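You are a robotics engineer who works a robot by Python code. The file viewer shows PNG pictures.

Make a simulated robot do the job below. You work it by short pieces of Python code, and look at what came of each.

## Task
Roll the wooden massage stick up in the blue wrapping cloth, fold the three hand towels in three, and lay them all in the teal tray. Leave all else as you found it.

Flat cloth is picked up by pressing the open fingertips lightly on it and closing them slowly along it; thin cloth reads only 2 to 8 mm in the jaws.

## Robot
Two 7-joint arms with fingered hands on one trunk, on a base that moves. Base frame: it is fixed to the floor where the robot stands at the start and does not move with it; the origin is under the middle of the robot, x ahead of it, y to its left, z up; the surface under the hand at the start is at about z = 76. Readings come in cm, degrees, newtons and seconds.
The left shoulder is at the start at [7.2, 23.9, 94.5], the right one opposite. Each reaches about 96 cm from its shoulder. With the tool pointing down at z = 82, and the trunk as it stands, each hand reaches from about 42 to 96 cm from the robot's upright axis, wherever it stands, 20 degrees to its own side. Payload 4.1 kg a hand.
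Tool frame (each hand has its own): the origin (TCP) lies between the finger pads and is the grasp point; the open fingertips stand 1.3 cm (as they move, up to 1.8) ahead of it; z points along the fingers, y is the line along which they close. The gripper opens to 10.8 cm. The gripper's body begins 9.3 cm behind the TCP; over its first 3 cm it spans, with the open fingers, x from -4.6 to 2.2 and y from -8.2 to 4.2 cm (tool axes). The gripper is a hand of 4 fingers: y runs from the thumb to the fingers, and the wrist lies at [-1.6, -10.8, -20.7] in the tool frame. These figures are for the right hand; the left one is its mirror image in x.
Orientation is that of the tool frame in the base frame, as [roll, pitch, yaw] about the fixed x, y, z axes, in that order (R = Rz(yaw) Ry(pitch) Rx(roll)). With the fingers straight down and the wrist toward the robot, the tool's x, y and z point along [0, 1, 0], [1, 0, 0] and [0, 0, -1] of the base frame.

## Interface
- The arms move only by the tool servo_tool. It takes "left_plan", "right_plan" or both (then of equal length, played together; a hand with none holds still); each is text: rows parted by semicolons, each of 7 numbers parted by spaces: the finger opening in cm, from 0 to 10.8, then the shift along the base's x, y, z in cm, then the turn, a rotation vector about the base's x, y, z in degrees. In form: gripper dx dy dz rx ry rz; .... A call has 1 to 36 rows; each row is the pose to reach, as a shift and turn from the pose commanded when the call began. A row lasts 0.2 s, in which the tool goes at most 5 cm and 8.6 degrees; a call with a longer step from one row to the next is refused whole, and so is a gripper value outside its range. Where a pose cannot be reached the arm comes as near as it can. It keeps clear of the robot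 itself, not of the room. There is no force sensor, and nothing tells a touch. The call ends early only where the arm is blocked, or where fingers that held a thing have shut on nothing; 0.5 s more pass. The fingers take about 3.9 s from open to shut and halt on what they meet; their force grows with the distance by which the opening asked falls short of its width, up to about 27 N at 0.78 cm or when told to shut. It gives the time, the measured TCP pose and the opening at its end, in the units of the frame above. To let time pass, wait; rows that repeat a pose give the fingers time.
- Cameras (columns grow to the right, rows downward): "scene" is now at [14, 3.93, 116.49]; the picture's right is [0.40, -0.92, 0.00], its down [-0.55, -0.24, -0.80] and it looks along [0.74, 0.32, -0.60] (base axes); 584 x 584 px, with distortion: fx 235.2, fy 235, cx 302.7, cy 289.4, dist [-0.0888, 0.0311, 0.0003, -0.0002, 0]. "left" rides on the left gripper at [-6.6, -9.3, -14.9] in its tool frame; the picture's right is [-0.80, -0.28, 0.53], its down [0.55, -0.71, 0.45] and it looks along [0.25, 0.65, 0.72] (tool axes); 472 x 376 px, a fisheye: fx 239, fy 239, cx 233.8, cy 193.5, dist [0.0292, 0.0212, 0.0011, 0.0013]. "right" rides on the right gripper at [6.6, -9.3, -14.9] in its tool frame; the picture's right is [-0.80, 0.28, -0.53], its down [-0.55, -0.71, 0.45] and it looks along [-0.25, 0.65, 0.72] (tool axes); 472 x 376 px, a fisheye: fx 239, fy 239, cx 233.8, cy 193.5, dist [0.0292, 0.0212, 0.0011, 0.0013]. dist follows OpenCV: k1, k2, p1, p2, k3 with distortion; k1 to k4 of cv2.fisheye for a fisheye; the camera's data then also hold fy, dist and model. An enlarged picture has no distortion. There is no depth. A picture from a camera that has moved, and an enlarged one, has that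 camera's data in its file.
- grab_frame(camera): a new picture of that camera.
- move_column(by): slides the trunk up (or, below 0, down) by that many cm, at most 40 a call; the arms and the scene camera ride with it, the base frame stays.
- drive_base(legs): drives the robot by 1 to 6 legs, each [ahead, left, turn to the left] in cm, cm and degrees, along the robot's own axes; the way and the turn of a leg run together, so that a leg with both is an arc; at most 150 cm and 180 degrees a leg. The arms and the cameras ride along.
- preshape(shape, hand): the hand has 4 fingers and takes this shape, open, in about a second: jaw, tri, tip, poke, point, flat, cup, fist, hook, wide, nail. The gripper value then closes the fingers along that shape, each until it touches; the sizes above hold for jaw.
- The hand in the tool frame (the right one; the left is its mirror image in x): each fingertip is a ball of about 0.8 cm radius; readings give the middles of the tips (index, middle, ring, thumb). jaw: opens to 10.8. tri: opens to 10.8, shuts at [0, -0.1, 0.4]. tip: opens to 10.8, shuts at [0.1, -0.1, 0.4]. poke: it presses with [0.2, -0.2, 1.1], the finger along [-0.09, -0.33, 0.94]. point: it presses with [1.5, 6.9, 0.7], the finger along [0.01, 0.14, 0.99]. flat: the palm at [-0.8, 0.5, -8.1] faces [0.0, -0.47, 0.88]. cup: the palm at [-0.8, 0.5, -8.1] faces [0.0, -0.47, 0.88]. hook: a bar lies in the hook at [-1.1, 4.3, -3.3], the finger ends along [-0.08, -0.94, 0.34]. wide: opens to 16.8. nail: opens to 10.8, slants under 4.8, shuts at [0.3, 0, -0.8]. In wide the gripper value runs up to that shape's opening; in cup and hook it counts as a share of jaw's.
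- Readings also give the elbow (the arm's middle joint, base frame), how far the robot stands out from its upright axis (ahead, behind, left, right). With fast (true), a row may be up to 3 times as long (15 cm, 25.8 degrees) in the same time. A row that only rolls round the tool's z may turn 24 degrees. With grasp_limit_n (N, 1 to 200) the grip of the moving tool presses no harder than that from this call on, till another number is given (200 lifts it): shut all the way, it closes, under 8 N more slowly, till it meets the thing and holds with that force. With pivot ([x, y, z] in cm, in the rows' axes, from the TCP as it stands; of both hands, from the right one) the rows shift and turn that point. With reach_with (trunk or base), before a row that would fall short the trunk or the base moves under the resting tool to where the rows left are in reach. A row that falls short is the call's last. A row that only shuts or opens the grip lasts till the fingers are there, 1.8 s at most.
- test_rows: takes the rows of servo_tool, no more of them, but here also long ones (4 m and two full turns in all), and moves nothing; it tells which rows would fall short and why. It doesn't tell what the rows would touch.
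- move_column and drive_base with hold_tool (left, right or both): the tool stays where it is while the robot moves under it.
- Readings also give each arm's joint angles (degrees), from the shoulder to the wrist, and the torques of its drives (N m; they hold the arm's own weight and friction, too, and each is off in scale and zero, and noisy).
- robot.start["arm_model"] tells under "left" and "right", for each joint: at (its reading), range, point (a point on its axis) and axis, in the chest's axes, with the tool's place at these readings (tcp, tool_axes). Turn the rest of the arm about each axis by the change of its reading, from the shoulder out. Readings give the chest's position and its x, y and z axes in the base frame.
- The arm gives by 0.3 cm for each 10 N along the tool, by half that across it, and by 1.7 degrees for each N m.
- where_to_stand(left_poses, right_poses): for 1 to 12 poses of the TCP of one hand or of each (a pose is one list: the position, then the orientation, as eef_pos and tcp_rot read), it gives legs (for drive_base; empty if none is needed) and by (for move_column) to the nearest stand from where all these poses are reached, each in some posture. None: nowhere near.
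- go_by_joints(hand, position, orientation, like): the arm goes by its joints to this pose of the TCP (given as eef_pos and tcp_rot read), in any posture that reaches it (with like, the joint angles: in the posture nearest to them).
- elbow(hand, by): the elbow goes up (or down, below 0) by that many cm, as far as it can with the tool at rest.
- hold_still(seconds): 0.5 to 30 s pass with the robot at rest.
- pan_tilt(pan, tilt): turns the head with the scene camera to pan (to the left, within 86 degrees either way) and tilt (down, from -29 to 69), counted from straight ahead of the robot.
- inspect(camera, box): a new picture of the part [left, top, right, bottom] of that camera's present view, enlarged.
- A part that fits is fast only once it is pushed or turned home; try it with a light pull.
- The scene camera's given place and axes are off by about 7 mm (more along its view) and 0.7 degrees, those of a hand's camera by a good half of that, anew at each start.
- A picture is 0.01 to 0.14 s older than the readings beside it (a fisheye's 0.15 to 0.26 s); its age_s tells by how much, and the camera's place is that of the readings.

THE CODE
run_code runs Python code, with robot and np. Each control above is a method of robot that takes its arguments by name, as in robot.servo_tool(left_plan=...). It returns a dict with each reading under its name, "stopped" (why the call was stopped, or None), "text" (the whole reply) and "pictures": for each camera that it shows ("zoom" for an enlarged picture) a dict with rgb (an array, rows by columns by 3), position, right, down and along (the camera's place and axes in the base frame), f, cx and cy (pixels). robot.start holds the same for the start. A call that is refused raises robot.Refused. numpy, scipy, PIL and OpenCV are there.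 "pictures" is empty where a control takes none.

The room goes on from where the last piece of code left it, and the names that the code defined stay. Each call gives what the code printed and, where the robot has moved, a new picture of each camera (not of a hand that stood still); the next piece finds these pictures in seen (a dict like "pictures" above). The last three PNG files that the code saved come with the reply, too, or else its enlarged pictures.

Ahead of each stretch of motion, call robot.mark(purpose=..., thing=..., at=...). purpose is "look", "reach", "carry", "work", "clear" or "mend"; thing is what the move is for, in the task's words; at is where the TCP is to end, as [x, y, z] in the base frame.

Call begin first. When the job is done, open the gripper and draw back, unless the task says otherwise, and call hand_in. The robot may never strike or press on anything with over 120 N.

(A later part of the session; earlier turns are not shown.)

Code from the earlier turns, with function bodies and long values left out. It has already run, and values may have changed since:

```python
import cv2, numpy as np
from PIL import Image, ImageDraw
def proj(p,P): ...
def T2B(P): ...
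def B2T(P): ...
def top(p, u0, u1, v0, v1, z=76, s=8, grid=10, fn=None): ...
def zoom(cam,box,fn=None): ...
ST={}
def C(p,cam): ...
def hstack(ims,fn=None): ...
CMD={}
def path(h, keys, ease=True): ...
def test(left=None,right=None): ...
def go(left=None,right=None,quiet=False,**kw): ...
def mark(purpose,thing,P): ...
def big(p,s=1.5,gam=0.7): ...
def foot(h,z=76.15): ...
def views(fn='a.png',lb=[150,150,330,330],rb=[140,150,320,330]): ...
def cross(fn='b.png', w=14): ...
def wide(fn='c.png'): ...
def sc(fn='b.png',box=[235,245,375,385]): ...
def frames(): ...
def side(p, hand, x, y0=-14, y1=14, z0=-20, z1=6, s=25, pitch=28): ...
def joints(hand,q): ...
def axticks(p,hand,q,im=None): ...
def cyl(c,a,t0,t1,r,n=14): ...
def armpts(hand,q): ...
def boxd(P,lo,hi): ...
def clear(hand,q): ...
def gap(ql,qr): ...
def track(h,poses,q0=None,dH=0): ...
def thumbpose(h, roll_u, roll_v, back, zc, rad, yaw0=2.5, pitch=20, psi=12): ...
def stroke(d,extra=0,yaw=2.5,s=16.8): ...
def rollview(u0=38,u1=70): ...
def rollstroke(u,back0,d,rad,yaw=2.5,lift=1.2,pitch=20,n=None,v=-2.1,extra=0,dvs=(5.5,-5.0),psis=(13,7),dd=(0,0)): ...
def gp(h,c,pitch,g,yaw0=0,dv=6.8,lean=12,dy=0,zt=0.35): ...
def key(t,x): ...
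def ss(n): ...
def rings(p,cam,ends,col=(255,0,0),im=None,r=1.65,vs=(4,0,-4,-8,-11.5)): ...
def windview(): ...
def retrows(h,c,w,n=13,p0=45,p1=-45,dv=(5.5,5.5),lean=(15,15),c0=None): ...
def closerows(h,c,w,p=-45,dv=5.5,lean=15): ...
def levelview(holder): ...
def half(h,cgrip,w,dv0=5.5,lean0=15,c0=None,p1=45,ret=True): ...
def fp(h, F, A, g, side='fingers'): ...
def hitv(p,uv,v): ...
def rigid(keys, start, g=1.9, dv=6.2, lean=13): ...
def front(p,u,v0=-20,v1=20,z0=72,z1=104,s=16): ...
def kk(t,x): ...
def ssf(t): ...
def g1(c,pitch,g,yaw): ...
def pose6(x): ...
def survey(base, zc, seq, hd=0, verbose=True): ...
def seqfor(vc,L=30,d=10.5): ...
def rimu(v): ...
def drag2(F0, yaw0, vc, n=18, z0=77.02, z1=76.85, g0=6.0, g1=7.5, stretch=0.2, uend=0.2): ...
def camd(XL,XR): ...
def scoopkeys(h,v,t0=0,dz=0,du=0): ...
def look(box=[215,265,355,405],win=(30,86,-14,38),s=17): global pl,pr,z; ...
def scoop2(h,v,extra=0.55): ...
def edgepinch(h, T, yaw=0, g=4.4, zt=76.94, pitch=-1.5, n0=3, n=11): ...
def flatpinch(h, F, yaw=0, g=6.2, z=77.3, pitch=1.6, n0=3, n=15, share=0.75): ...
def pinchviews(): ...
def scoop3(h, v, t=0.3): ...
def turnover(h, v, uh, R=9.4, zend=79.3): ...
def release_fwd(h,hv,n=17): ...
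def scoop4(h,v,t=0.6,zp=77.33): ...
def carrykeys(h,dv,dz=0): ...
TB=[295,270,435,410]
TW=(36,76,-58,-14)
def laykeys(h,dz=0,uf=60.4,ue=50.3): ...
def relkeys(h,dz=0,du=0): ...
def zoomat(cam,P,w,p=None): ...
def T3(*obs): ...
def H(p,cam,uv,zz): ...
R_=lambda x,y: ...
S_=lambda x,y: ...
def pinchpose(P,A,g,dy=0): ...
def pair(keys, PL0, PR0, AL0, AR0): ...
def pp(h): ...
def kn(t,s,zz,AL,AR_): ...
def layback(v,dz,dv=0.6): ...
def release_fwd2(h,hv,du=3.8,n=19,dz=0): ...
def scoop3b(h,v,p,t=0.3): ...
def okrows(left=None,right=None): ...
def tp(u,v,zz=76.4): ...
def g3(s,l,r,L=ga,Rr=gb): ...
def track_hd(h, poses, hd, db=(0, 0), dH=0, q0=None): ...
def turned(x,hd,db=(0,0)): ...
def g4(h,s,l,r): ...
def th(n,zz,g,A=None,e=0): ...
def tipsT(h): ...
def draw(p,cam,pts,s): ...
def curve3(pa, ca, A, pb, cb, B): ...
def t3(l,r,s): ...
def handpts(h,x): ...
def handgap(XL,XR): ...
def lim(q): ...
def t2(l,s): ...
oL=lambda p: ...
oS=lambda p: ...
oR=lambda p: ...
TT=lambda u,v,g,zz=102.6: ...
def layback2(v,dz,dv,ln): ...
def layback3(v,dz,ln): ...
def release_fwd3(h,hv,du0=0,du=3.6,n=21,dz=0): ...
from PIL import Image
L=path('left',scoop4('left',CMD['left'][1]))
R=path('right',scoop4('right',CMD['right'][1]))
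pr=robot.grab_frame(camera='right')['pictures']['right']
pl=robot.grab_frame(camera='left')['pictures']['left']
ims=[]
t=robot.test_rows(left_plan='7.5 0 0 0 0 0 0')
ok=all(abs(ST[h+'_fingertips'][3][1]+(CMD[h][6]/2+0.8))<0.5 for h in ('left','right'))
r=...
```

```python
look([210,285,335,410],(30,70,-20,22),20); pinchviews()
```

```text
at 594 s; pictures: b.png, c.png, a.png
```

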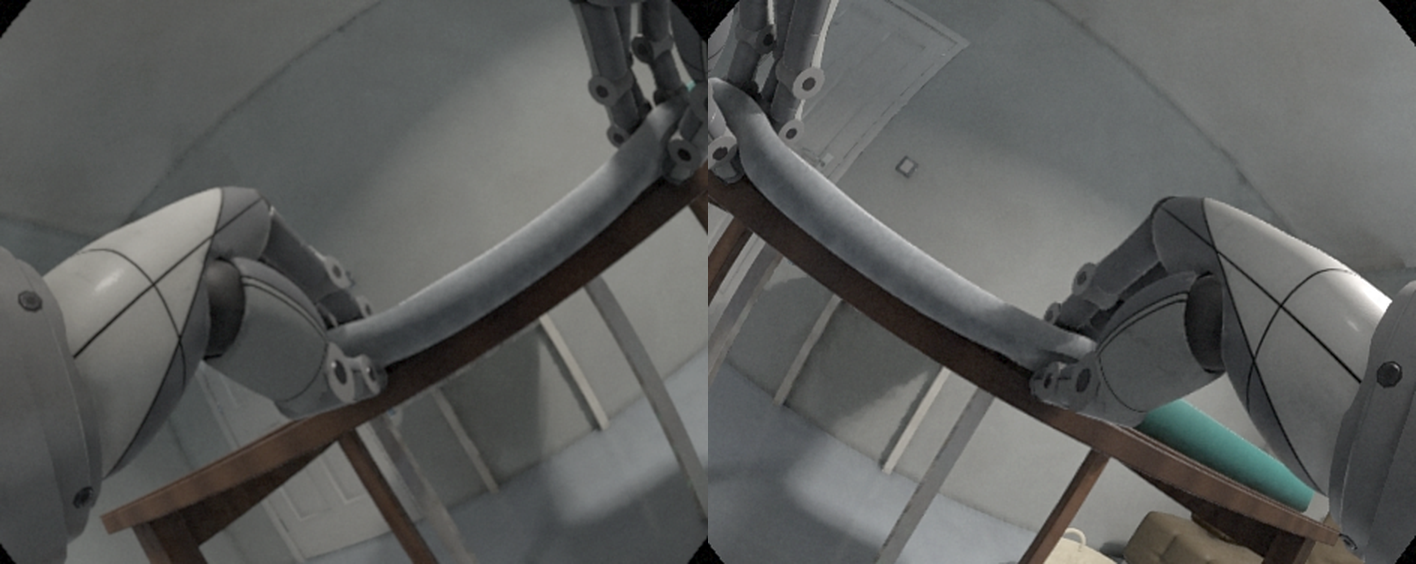

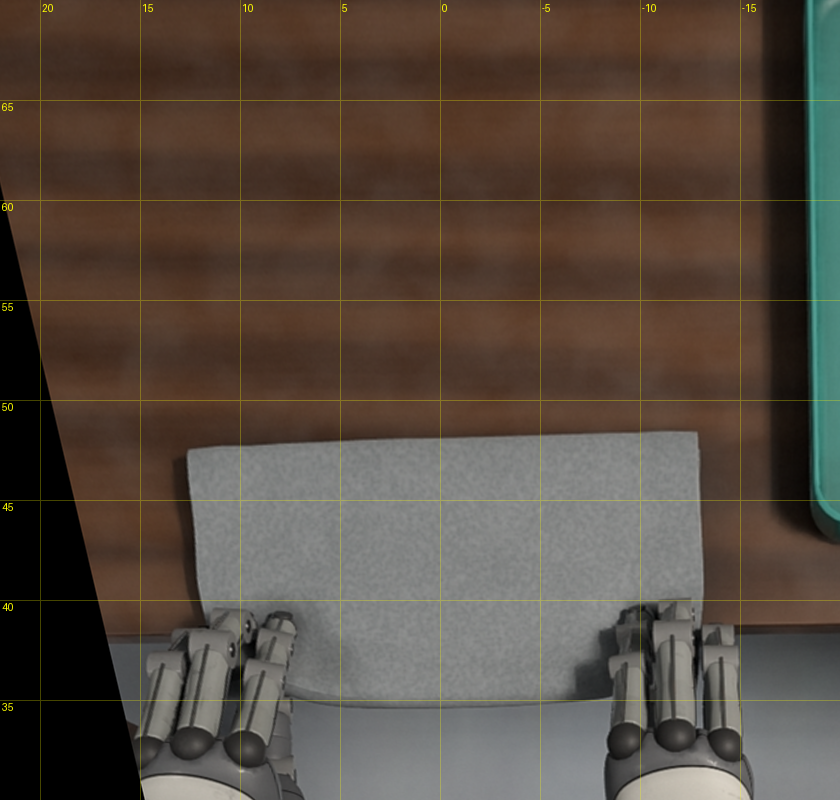

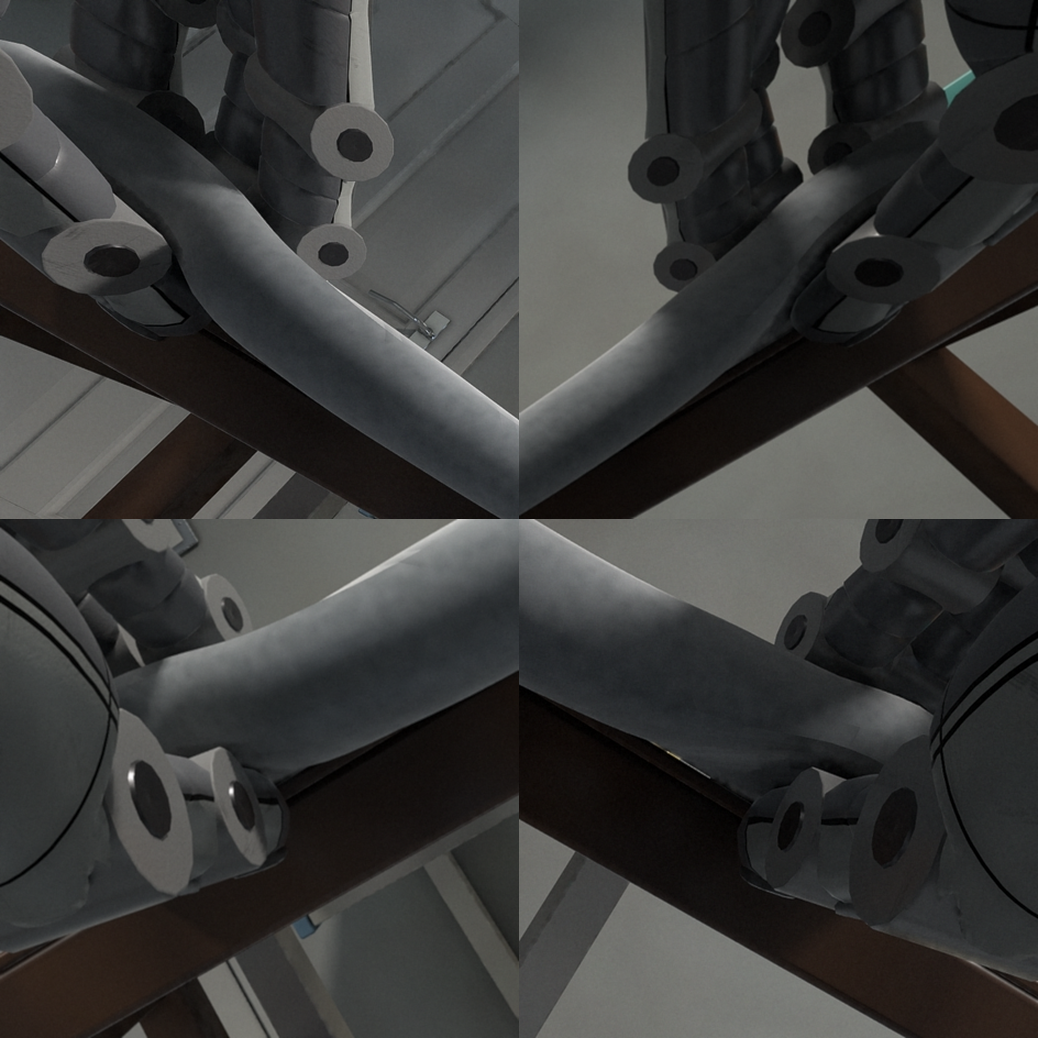

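```python
dv=-36.2
L=path('left',carrykeys('left',dv,4.6)); R=path('right',carrykeys('right',dv,4.6))
print(np.round(R[[0,2,4,6,9,12,15,-1]],1))
if okrows(L,R):
    mark('carry','grey hand towel',R[-1,:3]); r=go(L,R)
```

```text
[[ 37.7 -10.8  77.9  61.6   0.    0.    0. ]
 [ 37.9 -10.8  81.5  60.    0.    0.    0. ]
 [ 38.9 -11.4  86.   58.1   0.    0.    0. ]
 [ 40.8 -12.9  90.5  56.    0.    0.    0. ]
 [ 44.9 -21.6  95.9  52.4   0.    0.    0. ]
 [ 49.6 -31.9  97.5  48.7   0.    0.    0. ]
 [ 54.7 -41.3  96.6  44.6   0.3   0.    0. ]
 [ 58.  -47.   95.6  42.    0.5   0.    0. ]]
t 599.5 left P [ 57.98 -27.42  95.55] A [42.   0.2  0.1] err [-0.02  0.03 -0.05] w 0.0 cmd 0.0 q [  7  -5 -62  82 -74 -65  85] tq [  7.65 -10.54   0.59   9.88  -1.55   0.18  -0.01]
     tool tips [[-0.99, 0.47, 0.49], [0.94, 0.45, 0.64], [2.76, -0.09, -0.11], [-0.09, -1.3, 0.37]] tip z [94.7  94.58 94.78 93.61]
t 599.5 right P [ 57.98 -47.04  95.59] A [42.1  0.5  0.1] err [-0.02 -0.09 -0.01] w 0.0 cmd 0.0 q [ 22  70 -84 110 -62 -65 134] tq [ 9.89 12.55  6.97  5.33 -0.78 -0.71  0.16]
     tool tips [[0.96, 0.73, 0.47], [-0.95, 0.96, 0.67], [-2.73, 0.05, 0.02], [-0.04, -1.21, 0.48]] tip z [94.93 94.93 94.8  93.62]
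at 600 s; pictures: scene, right, left
```

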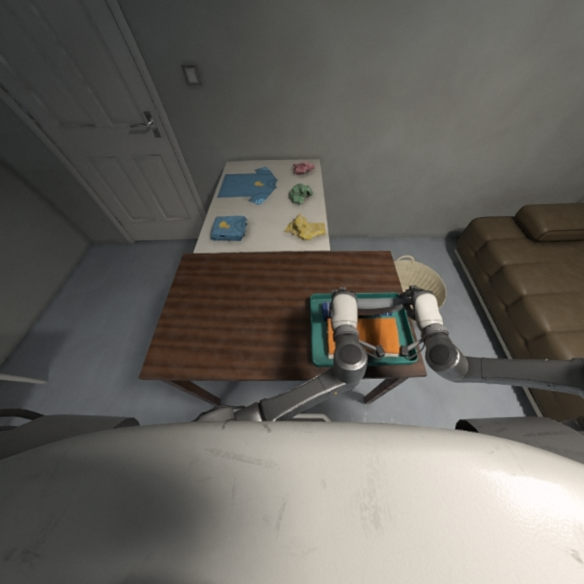

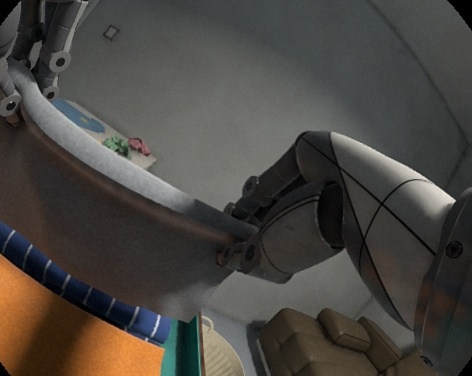

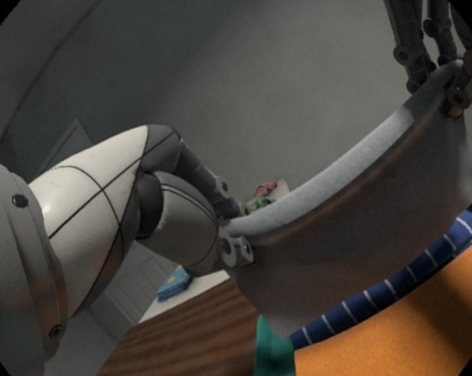

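```python
look(TB,TW,18); zt=zoom('scene',TB,'a.png')
```

```text
at 600 s; pictures: b.png, c.png, a.png
```

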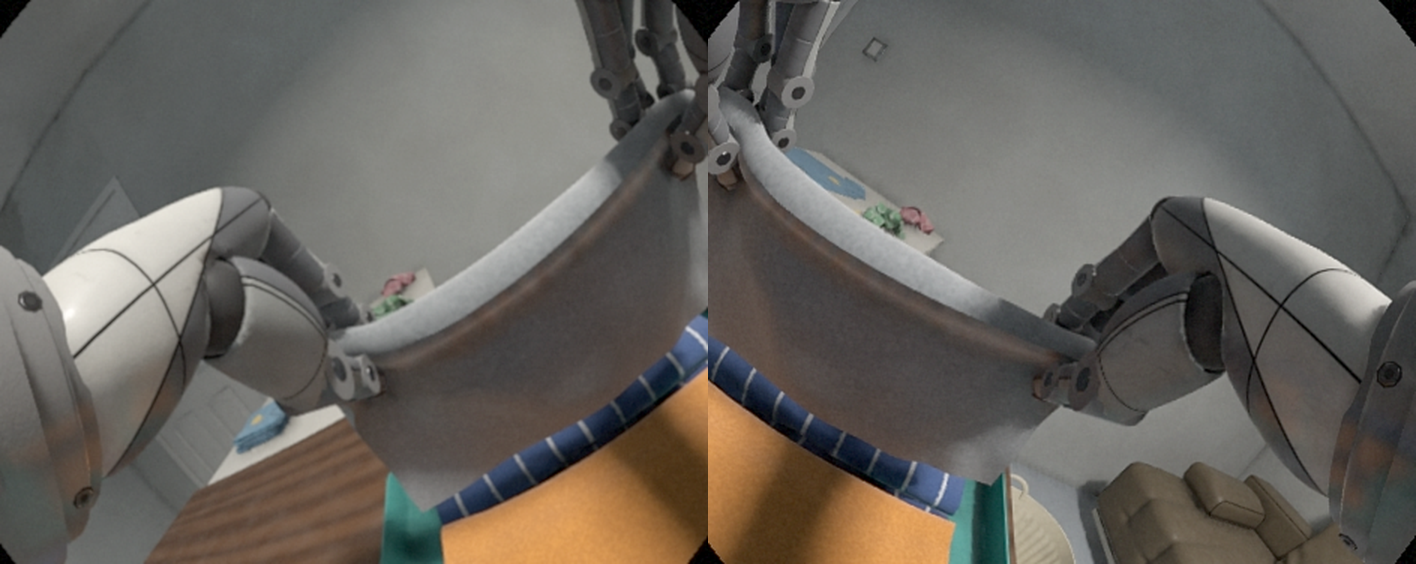

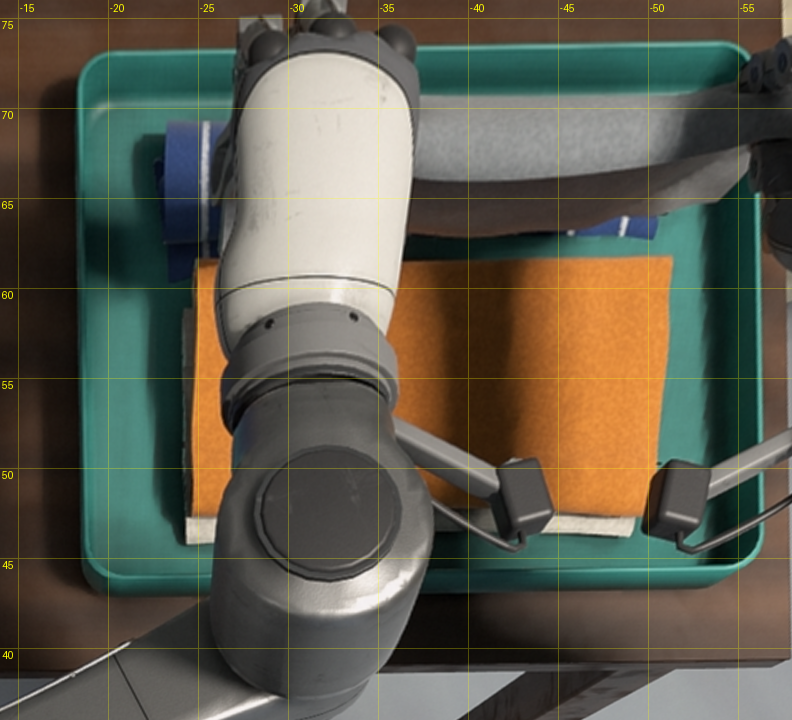

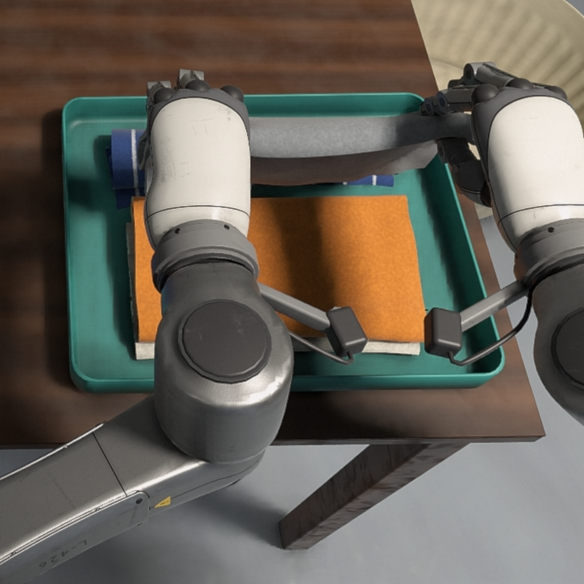

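```python
A=np.array([(470,487),(510,463),(550,437),(585,416),(620,392),(660,358),(700,318)])/1.5
B=np.array([(0,335),(72,388),(142,435),(192,458),(237,473),(285,485)])/1.5
for x in curve3(pl,'left',A,pr,'right',B): print(x)
A=np.array([(480,512),(520,495),(600,450),(660,402),(700,366)])/1.5
B=np.array([(0,382),(70,426),(140,470),(200,505),(246,521)])/1.5
for x in curve3(pl,'left',A,pr,'right',B): print('or',x)
print(T3((pr,'right',(285/1.5,485/1.5)),(zt,'scene',(424,167))))
print(T3((pr,'right',(246/1.5,521/1.5)),(zt,'scene',(407,196))), T3((pl,'left',(442/1.5,526/1.5)),(zt,'scene',(132,197))))
for zz in (84,85,86): print(H(pl,'left',(421/1.5,511/1.5),zz),H(pr,'right',(285/1.5,485/1.5),zz), H(zt,'scene',(290,186),zz))
```

```text
(array([ 62.4, -26.5,  80.7]), [0.11, 0.11])
(array([ 55.6, -31.2,  87.2]), [0.0, 0.0])
(array([-97.5, -33.8, 226. ]), [0.01, 0.01])
(array([ 98.7, -41.7,  48.3]), [0.0, 0.0])
(array([ 67.4, -41.2,  76.7]), [0.0, 0.0])
(array([ 63.7, -44.2,  80.5]), [0.0, 0.0])
(array([ 59.2, -45.8,  85. ]), [0.0, 0.0])
or (array([ 22.8, -40.4, 120.4]), [0.0, 0.0])
or (array([ 64.9, -28.8,  74.5]), [0.0, 0.0])
or (array([ 51.5, -35.1,  89.2]), [0.0, 0.0])
or (array([ 52.2, -38.2,  88.7]), [0.01, 0.01])
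or (array([ 49.5, -38.8,  91.7]), [0.06, 0.06])
(array([ 59.8, -49.6,  85.4]), [0.04, 0.04])
(array([ 58.8, -48.9,  81.8]), [0.15, 0.15]) (array([ 58.8, -24.3,  81.6]), [0.03, 0.03])
[ 58.6 -24.   84. ] [ 61.5 -50.5  84. ] [ 58.7 -38.   84. ]
[ 57.5 -24.6  85. ] [ 60.3 -49.9  85. ] [ 58.2 -37.7  85. ]
[ 56.4 -25.2  86. ] [ 59.1 -49.3  86. ] [ 57.6 -37.4  86. ]
at 600 s; pictures: none, as the robot has not moved
```

```python
def laykeys2(h,uf,ue,zt=92.2,ze=83.3,dv=0.4):
    v=CMD[h][1]+dv; b=uf-ue
    return [(2,[uf+0.1,v,zt+1.3],[42,0.5,0],0),(3,[uf,v,zt+0.1],[42,0.5,0],0),(4,[uf-0.22*b,v,zt-0.9],[41,0.5,0],0),(7,[uf-0.70*b,v,zt-3.7],[35,0.5,0],0),(9,[uf-0.92*b,v,zt-6.2],[28,0.5,0],0),(12,[ue,v,ze],[22,0.5,0],0)]
L=path('left',laykeys2('left',58.1,48.9)); R=path('right',laykeys2('right',57.5,49.0))
print(np.round(L,1)); print(np.hypot(L[:,0]-57.9,L[:,2]-81.6).round(1))
if okrows(L,R):
    mark('carry','grey hand towel',R[-1,:3]); r=go(L,R)
```

```text
[[ 58.1 -27.2  94.8  42.    0.5   0.    0. ]
 [ 58.2 -27.   93.5  42.    0.5   0.    0. ]
 [ 58.1 -27.   92.3  42.    0.5   0.    0. ]
 [ 56.1 -27.   91.3  41.    0.5   0.    0. ]
 [ 54.4 -27.   90.4  39.5   0.5   0.    0. ]
 [ 52.9 -27.   89.5  37.4   0.5   0.    0. ]
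 [ 51.7 -27.   88.5  35.    0.5   0.    0. ]
 [ 50.5 -27.   87.2  31.5   0.5   0.    0. ]
 [ 49.6 -27.   86.   28.    0.5   0.    0. ]
 [ 49.3 -27.   84.9  25.4   0.5   0.    0. ]
 [ 49.  -27.   83.9  23.1   0.5   0.    0. ]
 [ 48.9 -27.   83.3  22.    0.5   0.    0. ]]
[13.2 11.9 10.7  9.9  9.4  9.3  9.3  9.3  9.4  9.2  9.2  9.2]
t 602.6 left P [ 48.9  -26.92  83.27] A [22.1  0.6  0. ] err [-0.    0.13 -0.03] w 0.0 cmd 0.0 q [  4  -2 -72  80 -56 -72  88] tq [ 5.51 -9.99  1.04  9.13 -1.61  0.16  0.  ]
     tool tips [[-0.91, 0.53, 0.49], [0.91, 0.47, 0.48], [2.76, -0.09, -0.11], [-0.01, -1.43, 0.51]] tip z [82.22 82.2  82.54 81.46]
t 602.6 right P [ 48.97 -46.55  83.27] A [21.9  0.4 -0.1] err [-0.03 -0.   -0.03] w 0.0 cmd 0.0 q [ 17  66 -90 106 -52 -59 130] tq [ 7.96 11.83  4.64  5.59 -0.9  -0.59  0.13]
     tool tips [[0.99, 0.6, 0.46], [-1.02, 0.88, 0.46], [-2.73, 0.05, 0.02], [0.01, -1.25, 0.4]] tip z [82.27 82.37 82.47 81.63]
at 603 s; pictures: scene, right, left
```

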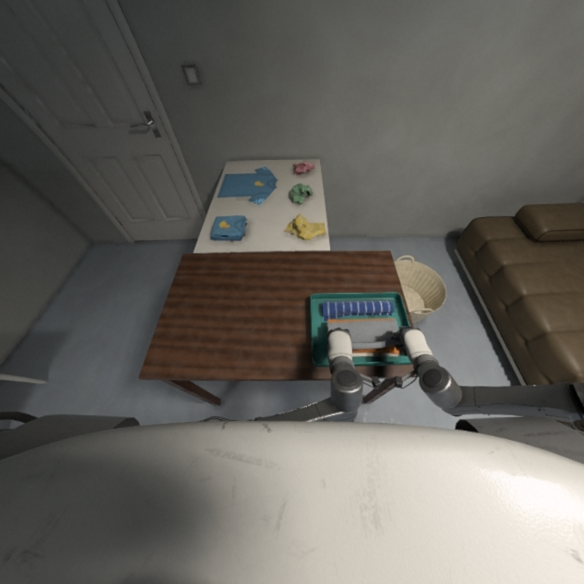

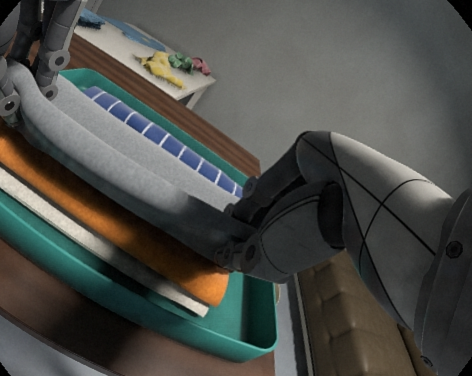

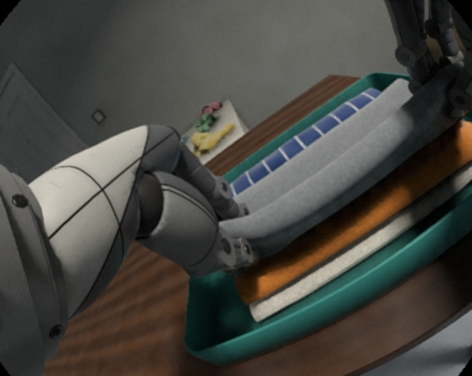

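```python
look(TB,TW,18); zt=zoom('scene',TB,'a.png')
```

```text
at 603 s; pictures: b.png, c.png, a.png
```

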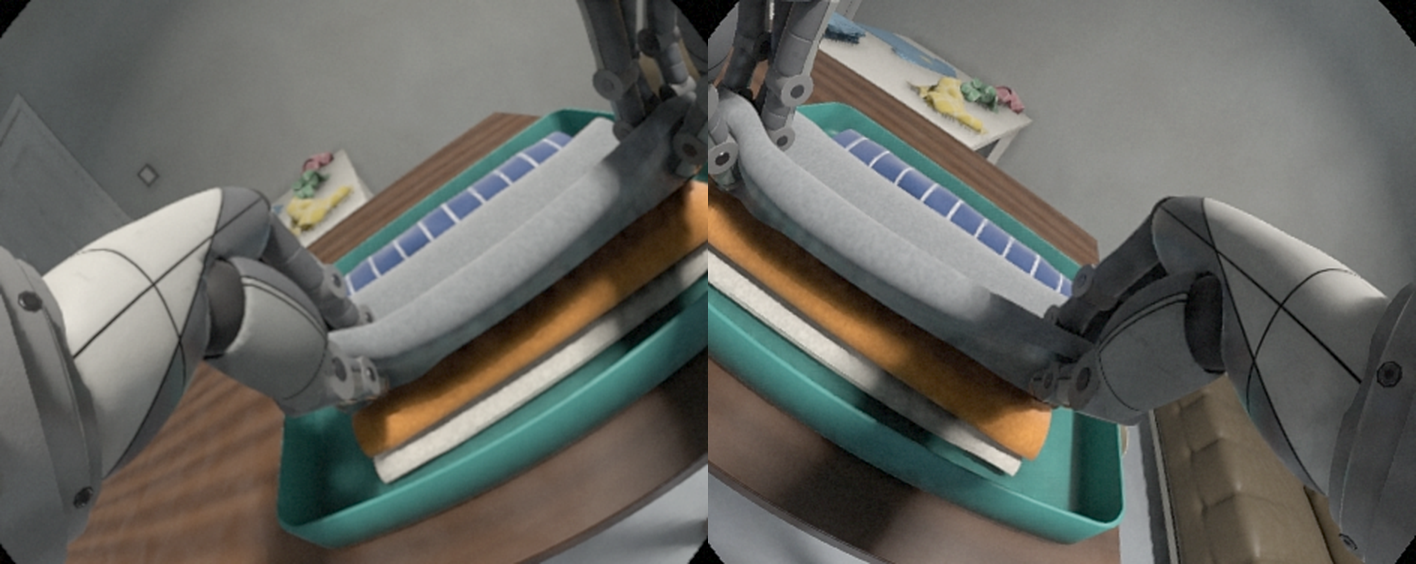

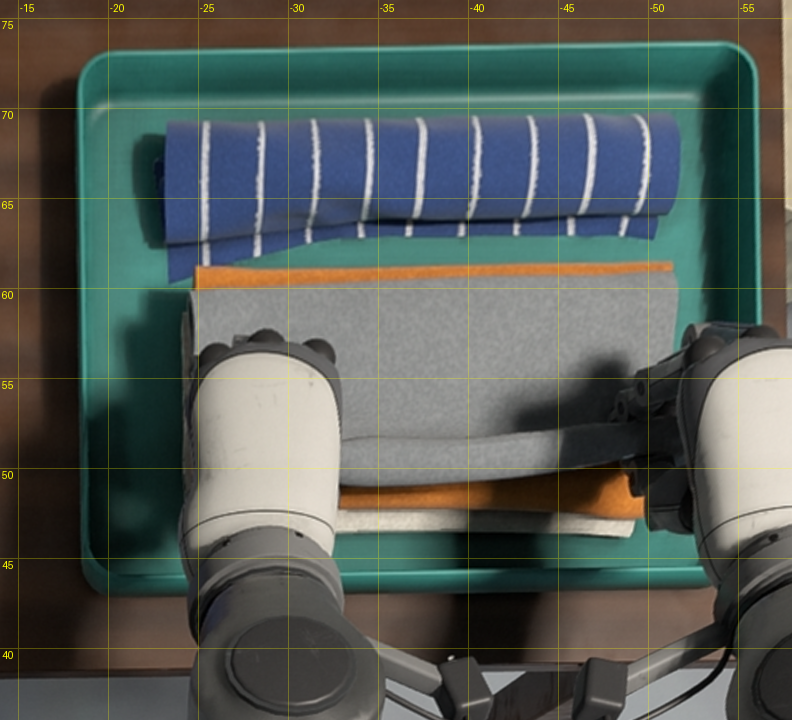

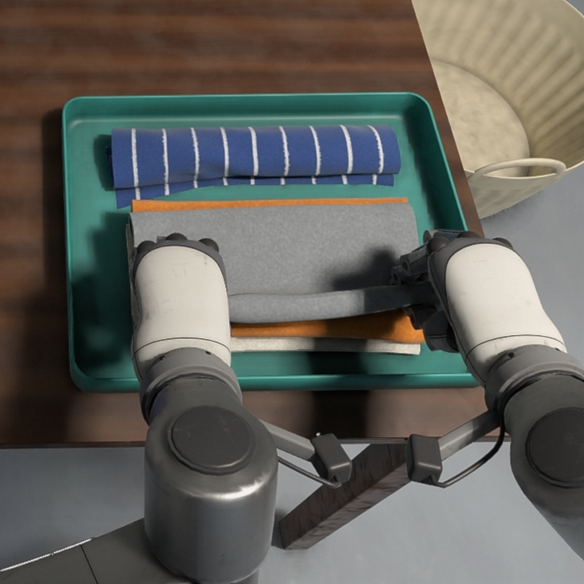

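```python
za=zoom('scene',[318,305,358,345]); zb=zoom('scene',[375,305,415,345])
hstack([Image.fromarray(za['rgb']),Image.fromarray(zb['rgb'])],'a.png')
zc=zoom('right',[10,50,130,170]); zd=zoom('left',[350,50,470,170])
hstack([Image.fromarray(zc['rgb']),Image.fromarray(zd['rgb'])],'b.png')
```

```text
at 603 s; pictures: a.png, b.png
```

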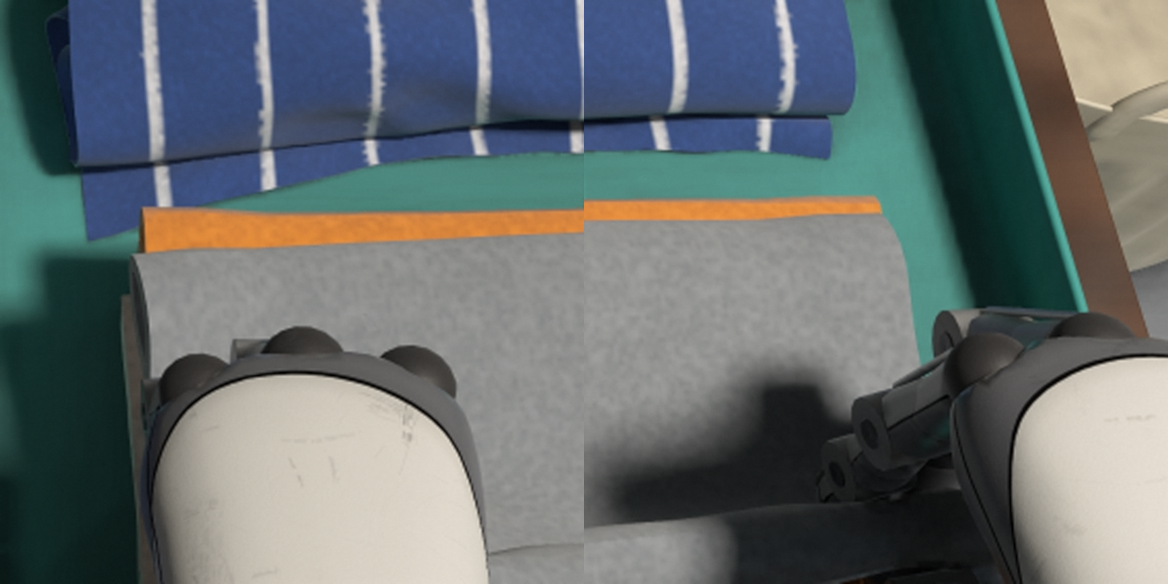

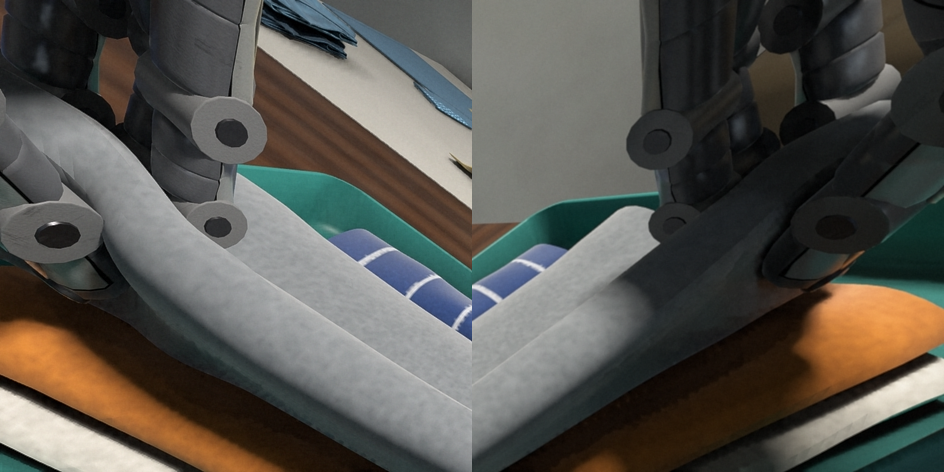

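```python
L=path('left',relkeys('left',3.5,-1.5)); R=path('right',relkeys('right',3.5,-1.4))
print(np.round(L,1))
if okrows(L,R):
    mark('clear','grey hand towel',R[-1,:3]); r=go(L,R)
```

```text
[[ 48.9 -27.   83.3  22.    0.5   0.    1.4]
 [ 47.9 -27.1  83.1  18.    0.5   0.    2. ]
 [ 47.7 -27.1  83.3  13.6   0.5   0.    2.4]
 [ 47.6 -27.1  83.8   9.2   0.5   0.    2.8]
 [ 47.5 -27.1  84.2   6.    0.5   0.    3.2]
 [ 47.3 -27.1  84.5   3.8   0.5   0.    3.6]
 [ 47.1 -27.1  84.7   1.9   0.5   0.    4. ]
 [ 46.9 -27.1  84.9   0.5   0.5   0.    4.4]
 [ 46.8 -27.1  85.2   0.    0.5   0.    4.8]
 [ 46.8 -26.9  86.3   0.2   0.6   0.    5. ]
 [ 46.8 -26.4  88.3   0.8   0.7   0.    5.2]
 [ 46.7 -25.9  90.4   1.4   0.9   0.    5.3]
 [ 46.7 -25.6  91.8   2.    1.    0.    5.5]]
t 606.4 left P [ 46.7  -25.53  91.77] A [ 2.   0.9 -0.1] err [-0.04  0.08  0.  ] w 5.38 cmd 5.5 q [ 13  -1 -72 104 -27 -98  71] tq [  8.79 -10.26   2.1    8.49  -1.61   0.37  -0.02]
     tool tips [[-0.82, 3.51, 0.39], [1.02, 3.51, 0.36], [2.72, 3.49, -0.02], [0.32, -3.4, 0.35]] tip z [90.7  90.73 91.11 90.5 ]
t 606.4 right P [ 46.79 -45.15  91.78] A [2.2 1.  0. ] err [-0.05 -0.04  0.01] w 5.45 cmd 5.5 q [ 30  77 -95 131 -18 -59 108] tq [10.39 12.44  5.85  6.26 -1.08 -0.04  0.07]
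     tool tips [[0.96, 3.51, 0.47], [-1.02, 3.54, 0.4], [-2.81, 3.54, 0.14], [-0.33, -3.51, 0.25]] tip z [90.65 90.72 90.98 90.6 ]
at 606 s; pictures: scene, right, left
```

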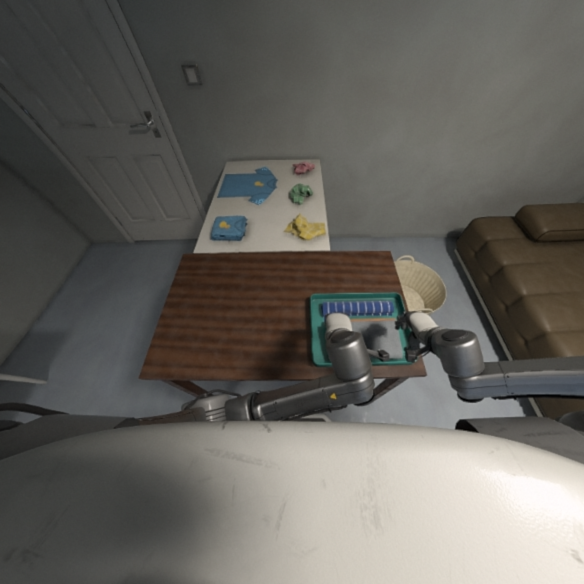

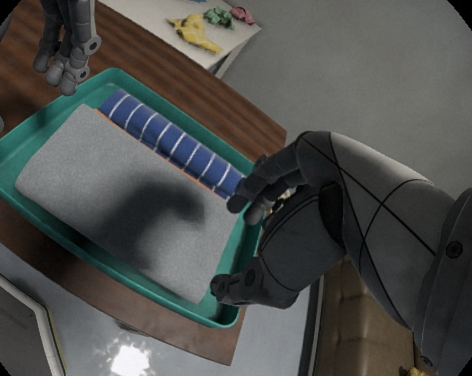

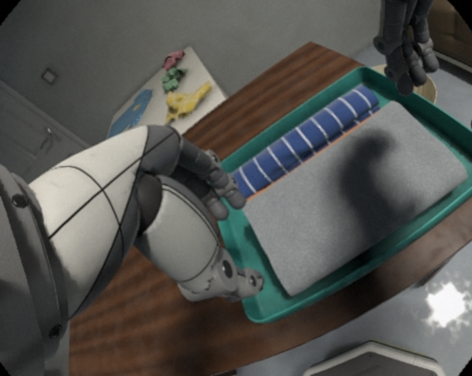

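```python
look(TB,TW,18); zt=zoom('scene',TB,'a.png')
```

```text
at 606 s; pictures: b.png, c.png, a.png
```

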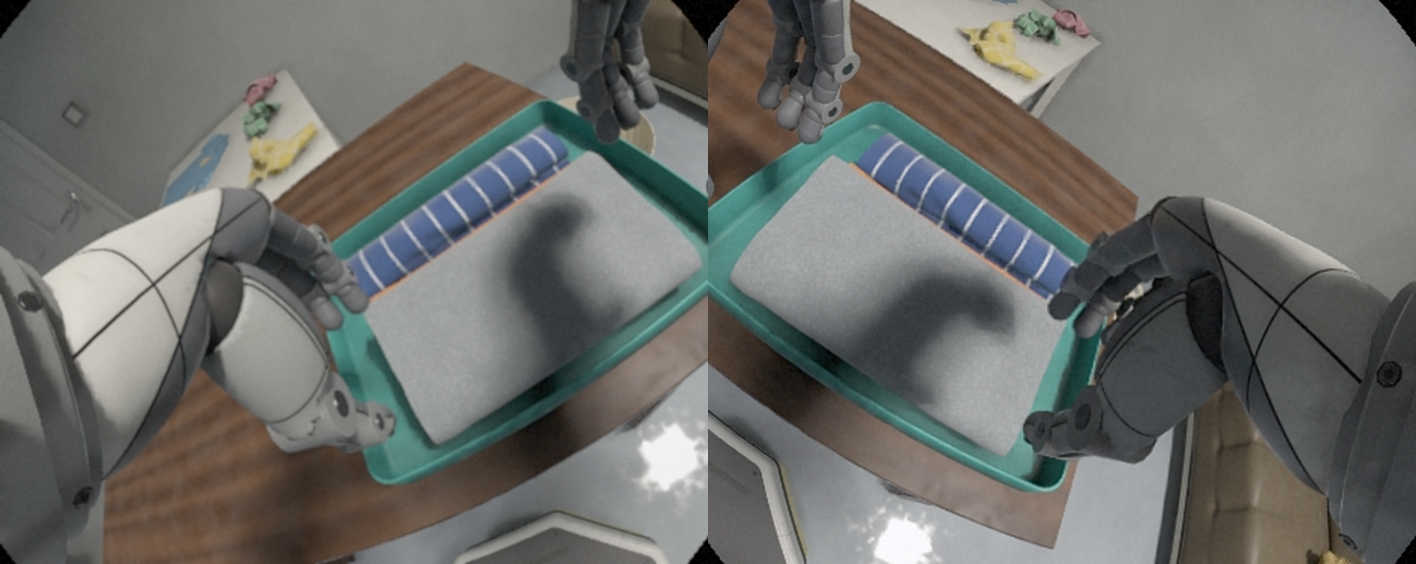

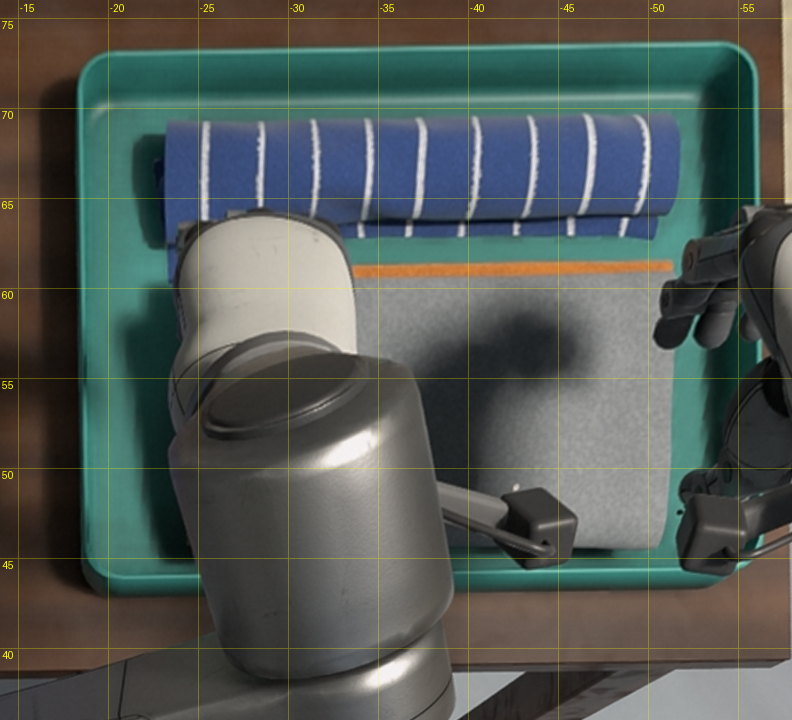

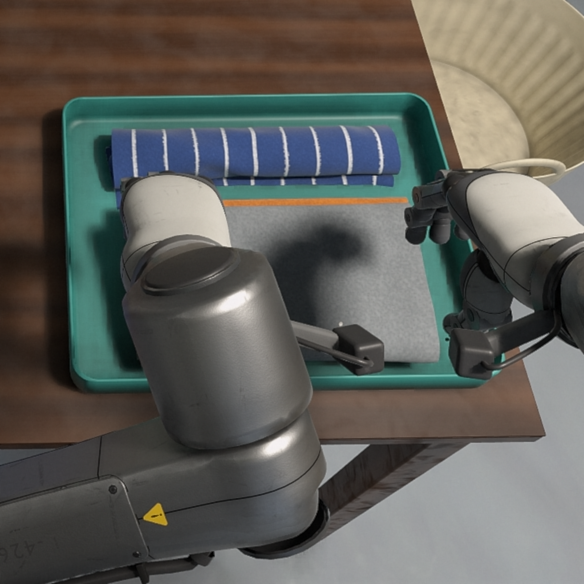

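```python
L=path('left',[(5,[45,-14,92],[3,0.5,0],7.3),(12,[42,6,85.5],[6,0,0],10)])
R=path('right',[(5,[42,-46,94.5],[4,0.5,0],7.3),(12,[35,-47,96],[6,0,0],10)])
if okrows(L,R):
    mark('clear','teal tray',L[-1,:3]); r=go(L,R)
```

```text
t 609.4 left P [42.    6.14 85.46] A [ 6.   0.1 -0.1] err [-0.    0.14 -0.04] w 10.18 cmd 10.0 q [ -8  47 -62 124 -30 -65  80] tq [ 3.16  6.43  2.76  8.82 -1.7   0.29  0.02]
     tool tips [[-0.93, 5.77, 0.34], [0.93, 5.79, 0.36], [2.78, 5.8, 0.09], [0.62, -5.81, 0.32]] tip z [84.93 84.91 85.17 83.73]
t 609.4 right P [ 35.04 -47.02  96.01] A [ 5.8  0.2 -0.2] err [ 0.04 -0.02  0.01] w 10.02 cmd 10.0 q [  15   87 -100  142  -43  -65  117] tq [ 5.26 13.46  2.52  7.45 -1.22 -0.26  0.12]
     tool tips [[0.91, 5.7, 0.44], [-0.82, 5.7, 0.36], [-2.79, 5.82, 0.01], [-0.67, -5.71, 0.3]] tip z [95.35 95.43 95.8  94.34]
at 609 s; pictures: scene, right, left
```

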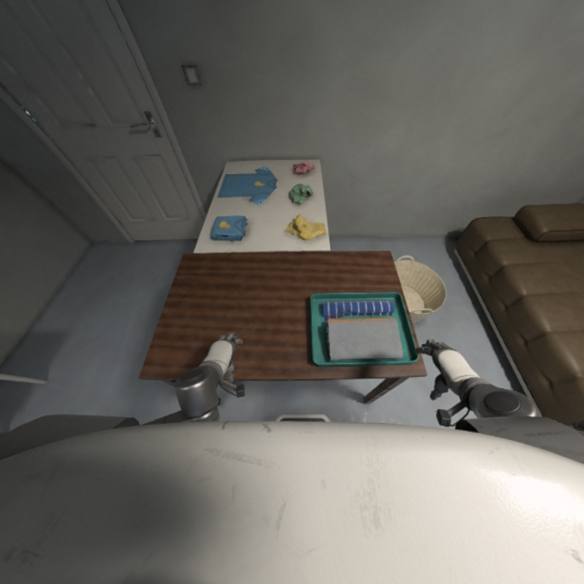

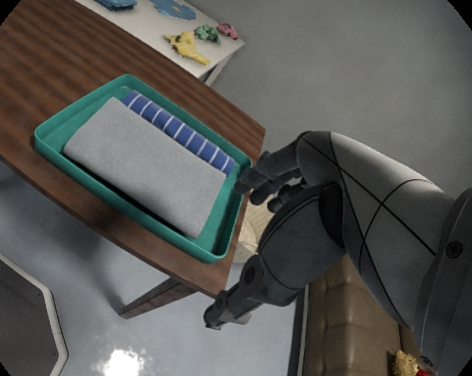

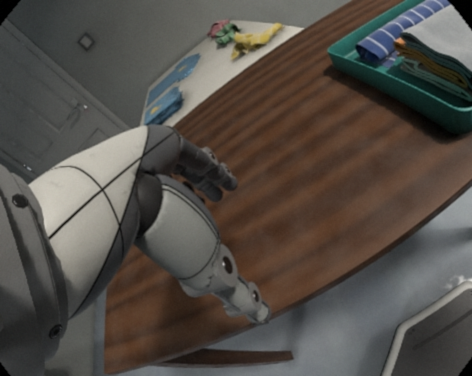

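```python
pl=robot.grab_frame(camera='left')['pictures']['left']; pr=robot.grab_frame(camera='right')['pictures']['right']
uv=proj(C(pl,'left'),T2B(np.array([[44,-24.5,77],[44,-24.5,83],[60,-24.5,77],[60,-24.5,83],[67,-23,80]]))); print(uv.round())
c=uv[:4].mean(0); x0=int(min(c[0]-50,372)); y0=int(max(c[1]-50,0))
zs=zoom('left',[x0,y0,x0+100,y0+100])
im=np.clip((zs['rgb']/255.)**0.7*1.3,0,1); Image.fromarray((im*255).astype(np.uint8)).resize((1100,1100),Image.BICUBIC).save('b.png')
zt=zoom('scene',TB,'a.png'); top(C(zt,'scene'),*TW,z=81,s=18,grid=5,fn='c.png')
```

```text
[[486. 106.]
 [492.  61.]
 [396.  63.]
 [388.  29.]
 [357.  42.]]
at 609 s; pictures: b.png, a.png, c.png
```

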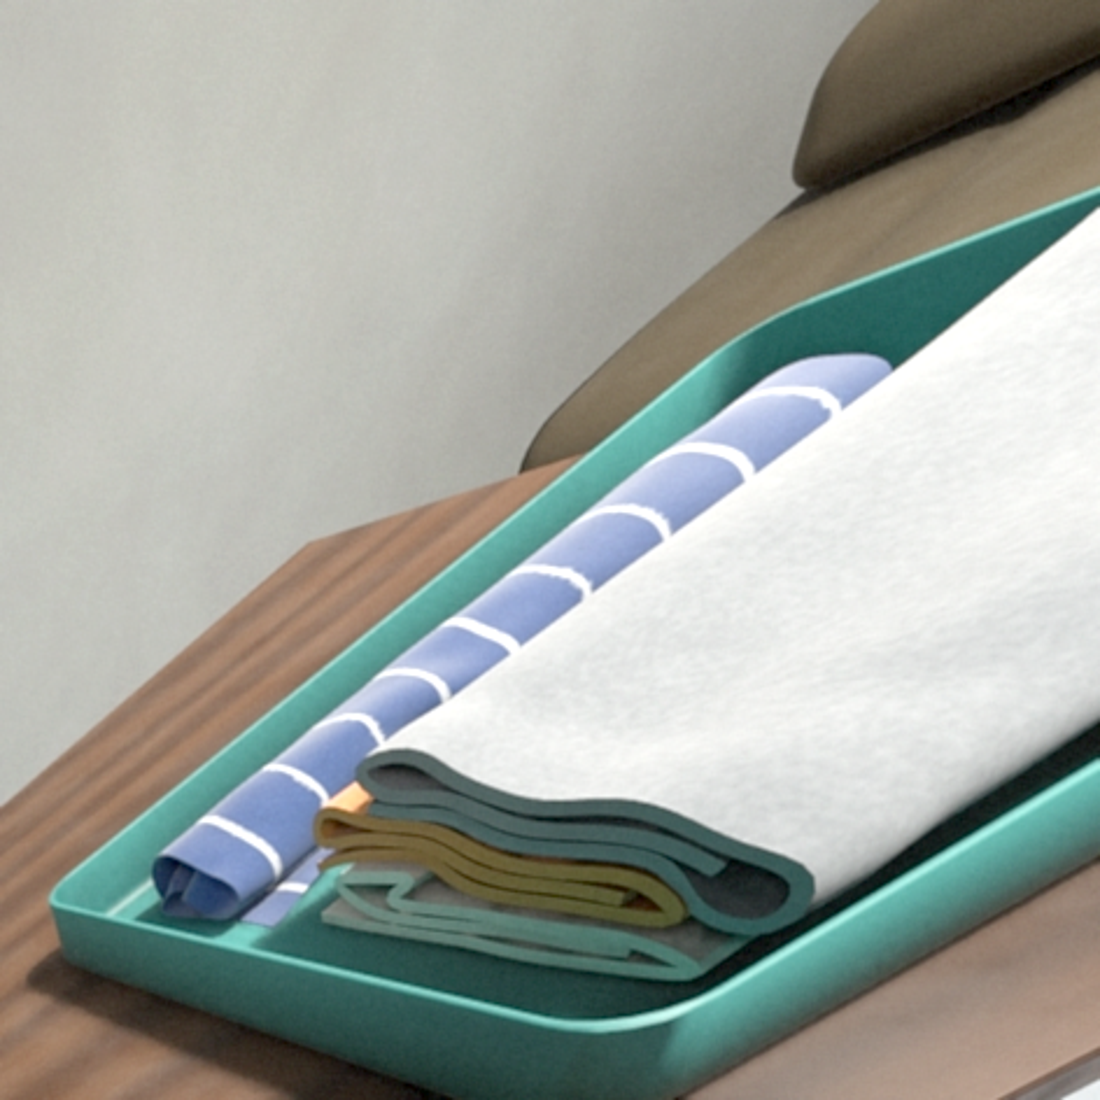

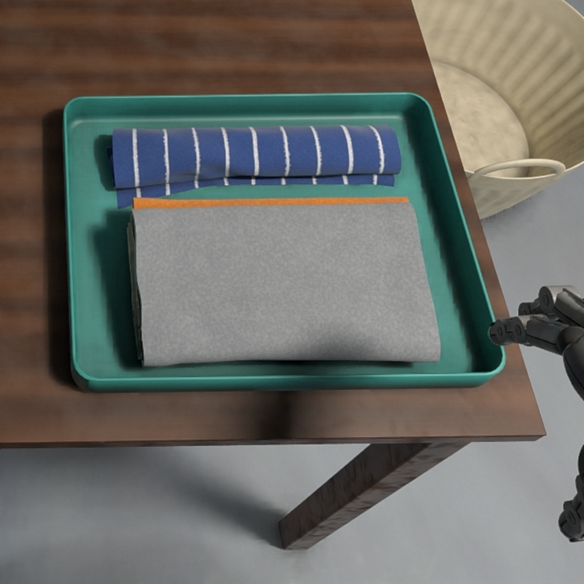

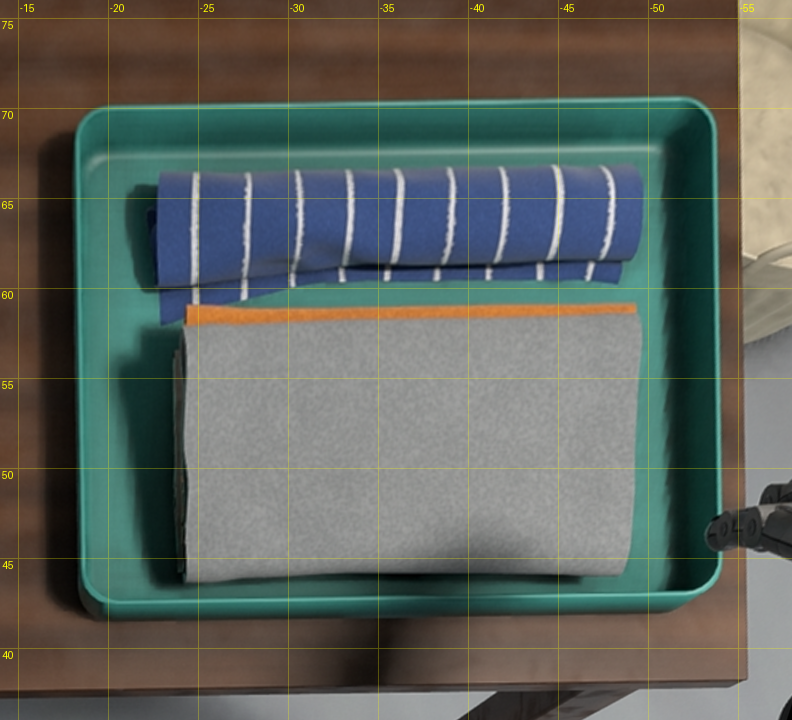

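```python
uv=proj(C(pl,'left'),T2B(np.array([[65,-23,78.5]])))[0]
za=zoom('left',[int(uv[0]-35),max(0,int(uv[1]-35)),int(uv[0]+35),max(0,int(uv[1]-35))+70])
im=np.clip((za['rgb']/255.)**0.7*1.3,0,1); Image.fromarray((im*255).astype(np.uint8)).resize((900,900),Image.BICUBIC).save('b.png')
p0=robot.start['pictures']['scene']; p1=robot.grab_frame(camera='scene')['pictures']['scene']
hstack([top(C(p0,'scene'),30,180,-70,55,z=76,s=5,grid=20),top(C(p1,'scene'),30,180,-70,55,z=76,s=5,grid=20)],'c.png')
hstack([Image.fromarray(p0['rgb']),Image.fromarray(p1['rgb'])],'a.png')
```

```text
at 609 s; pictures: b.png, c.png, a.png
```

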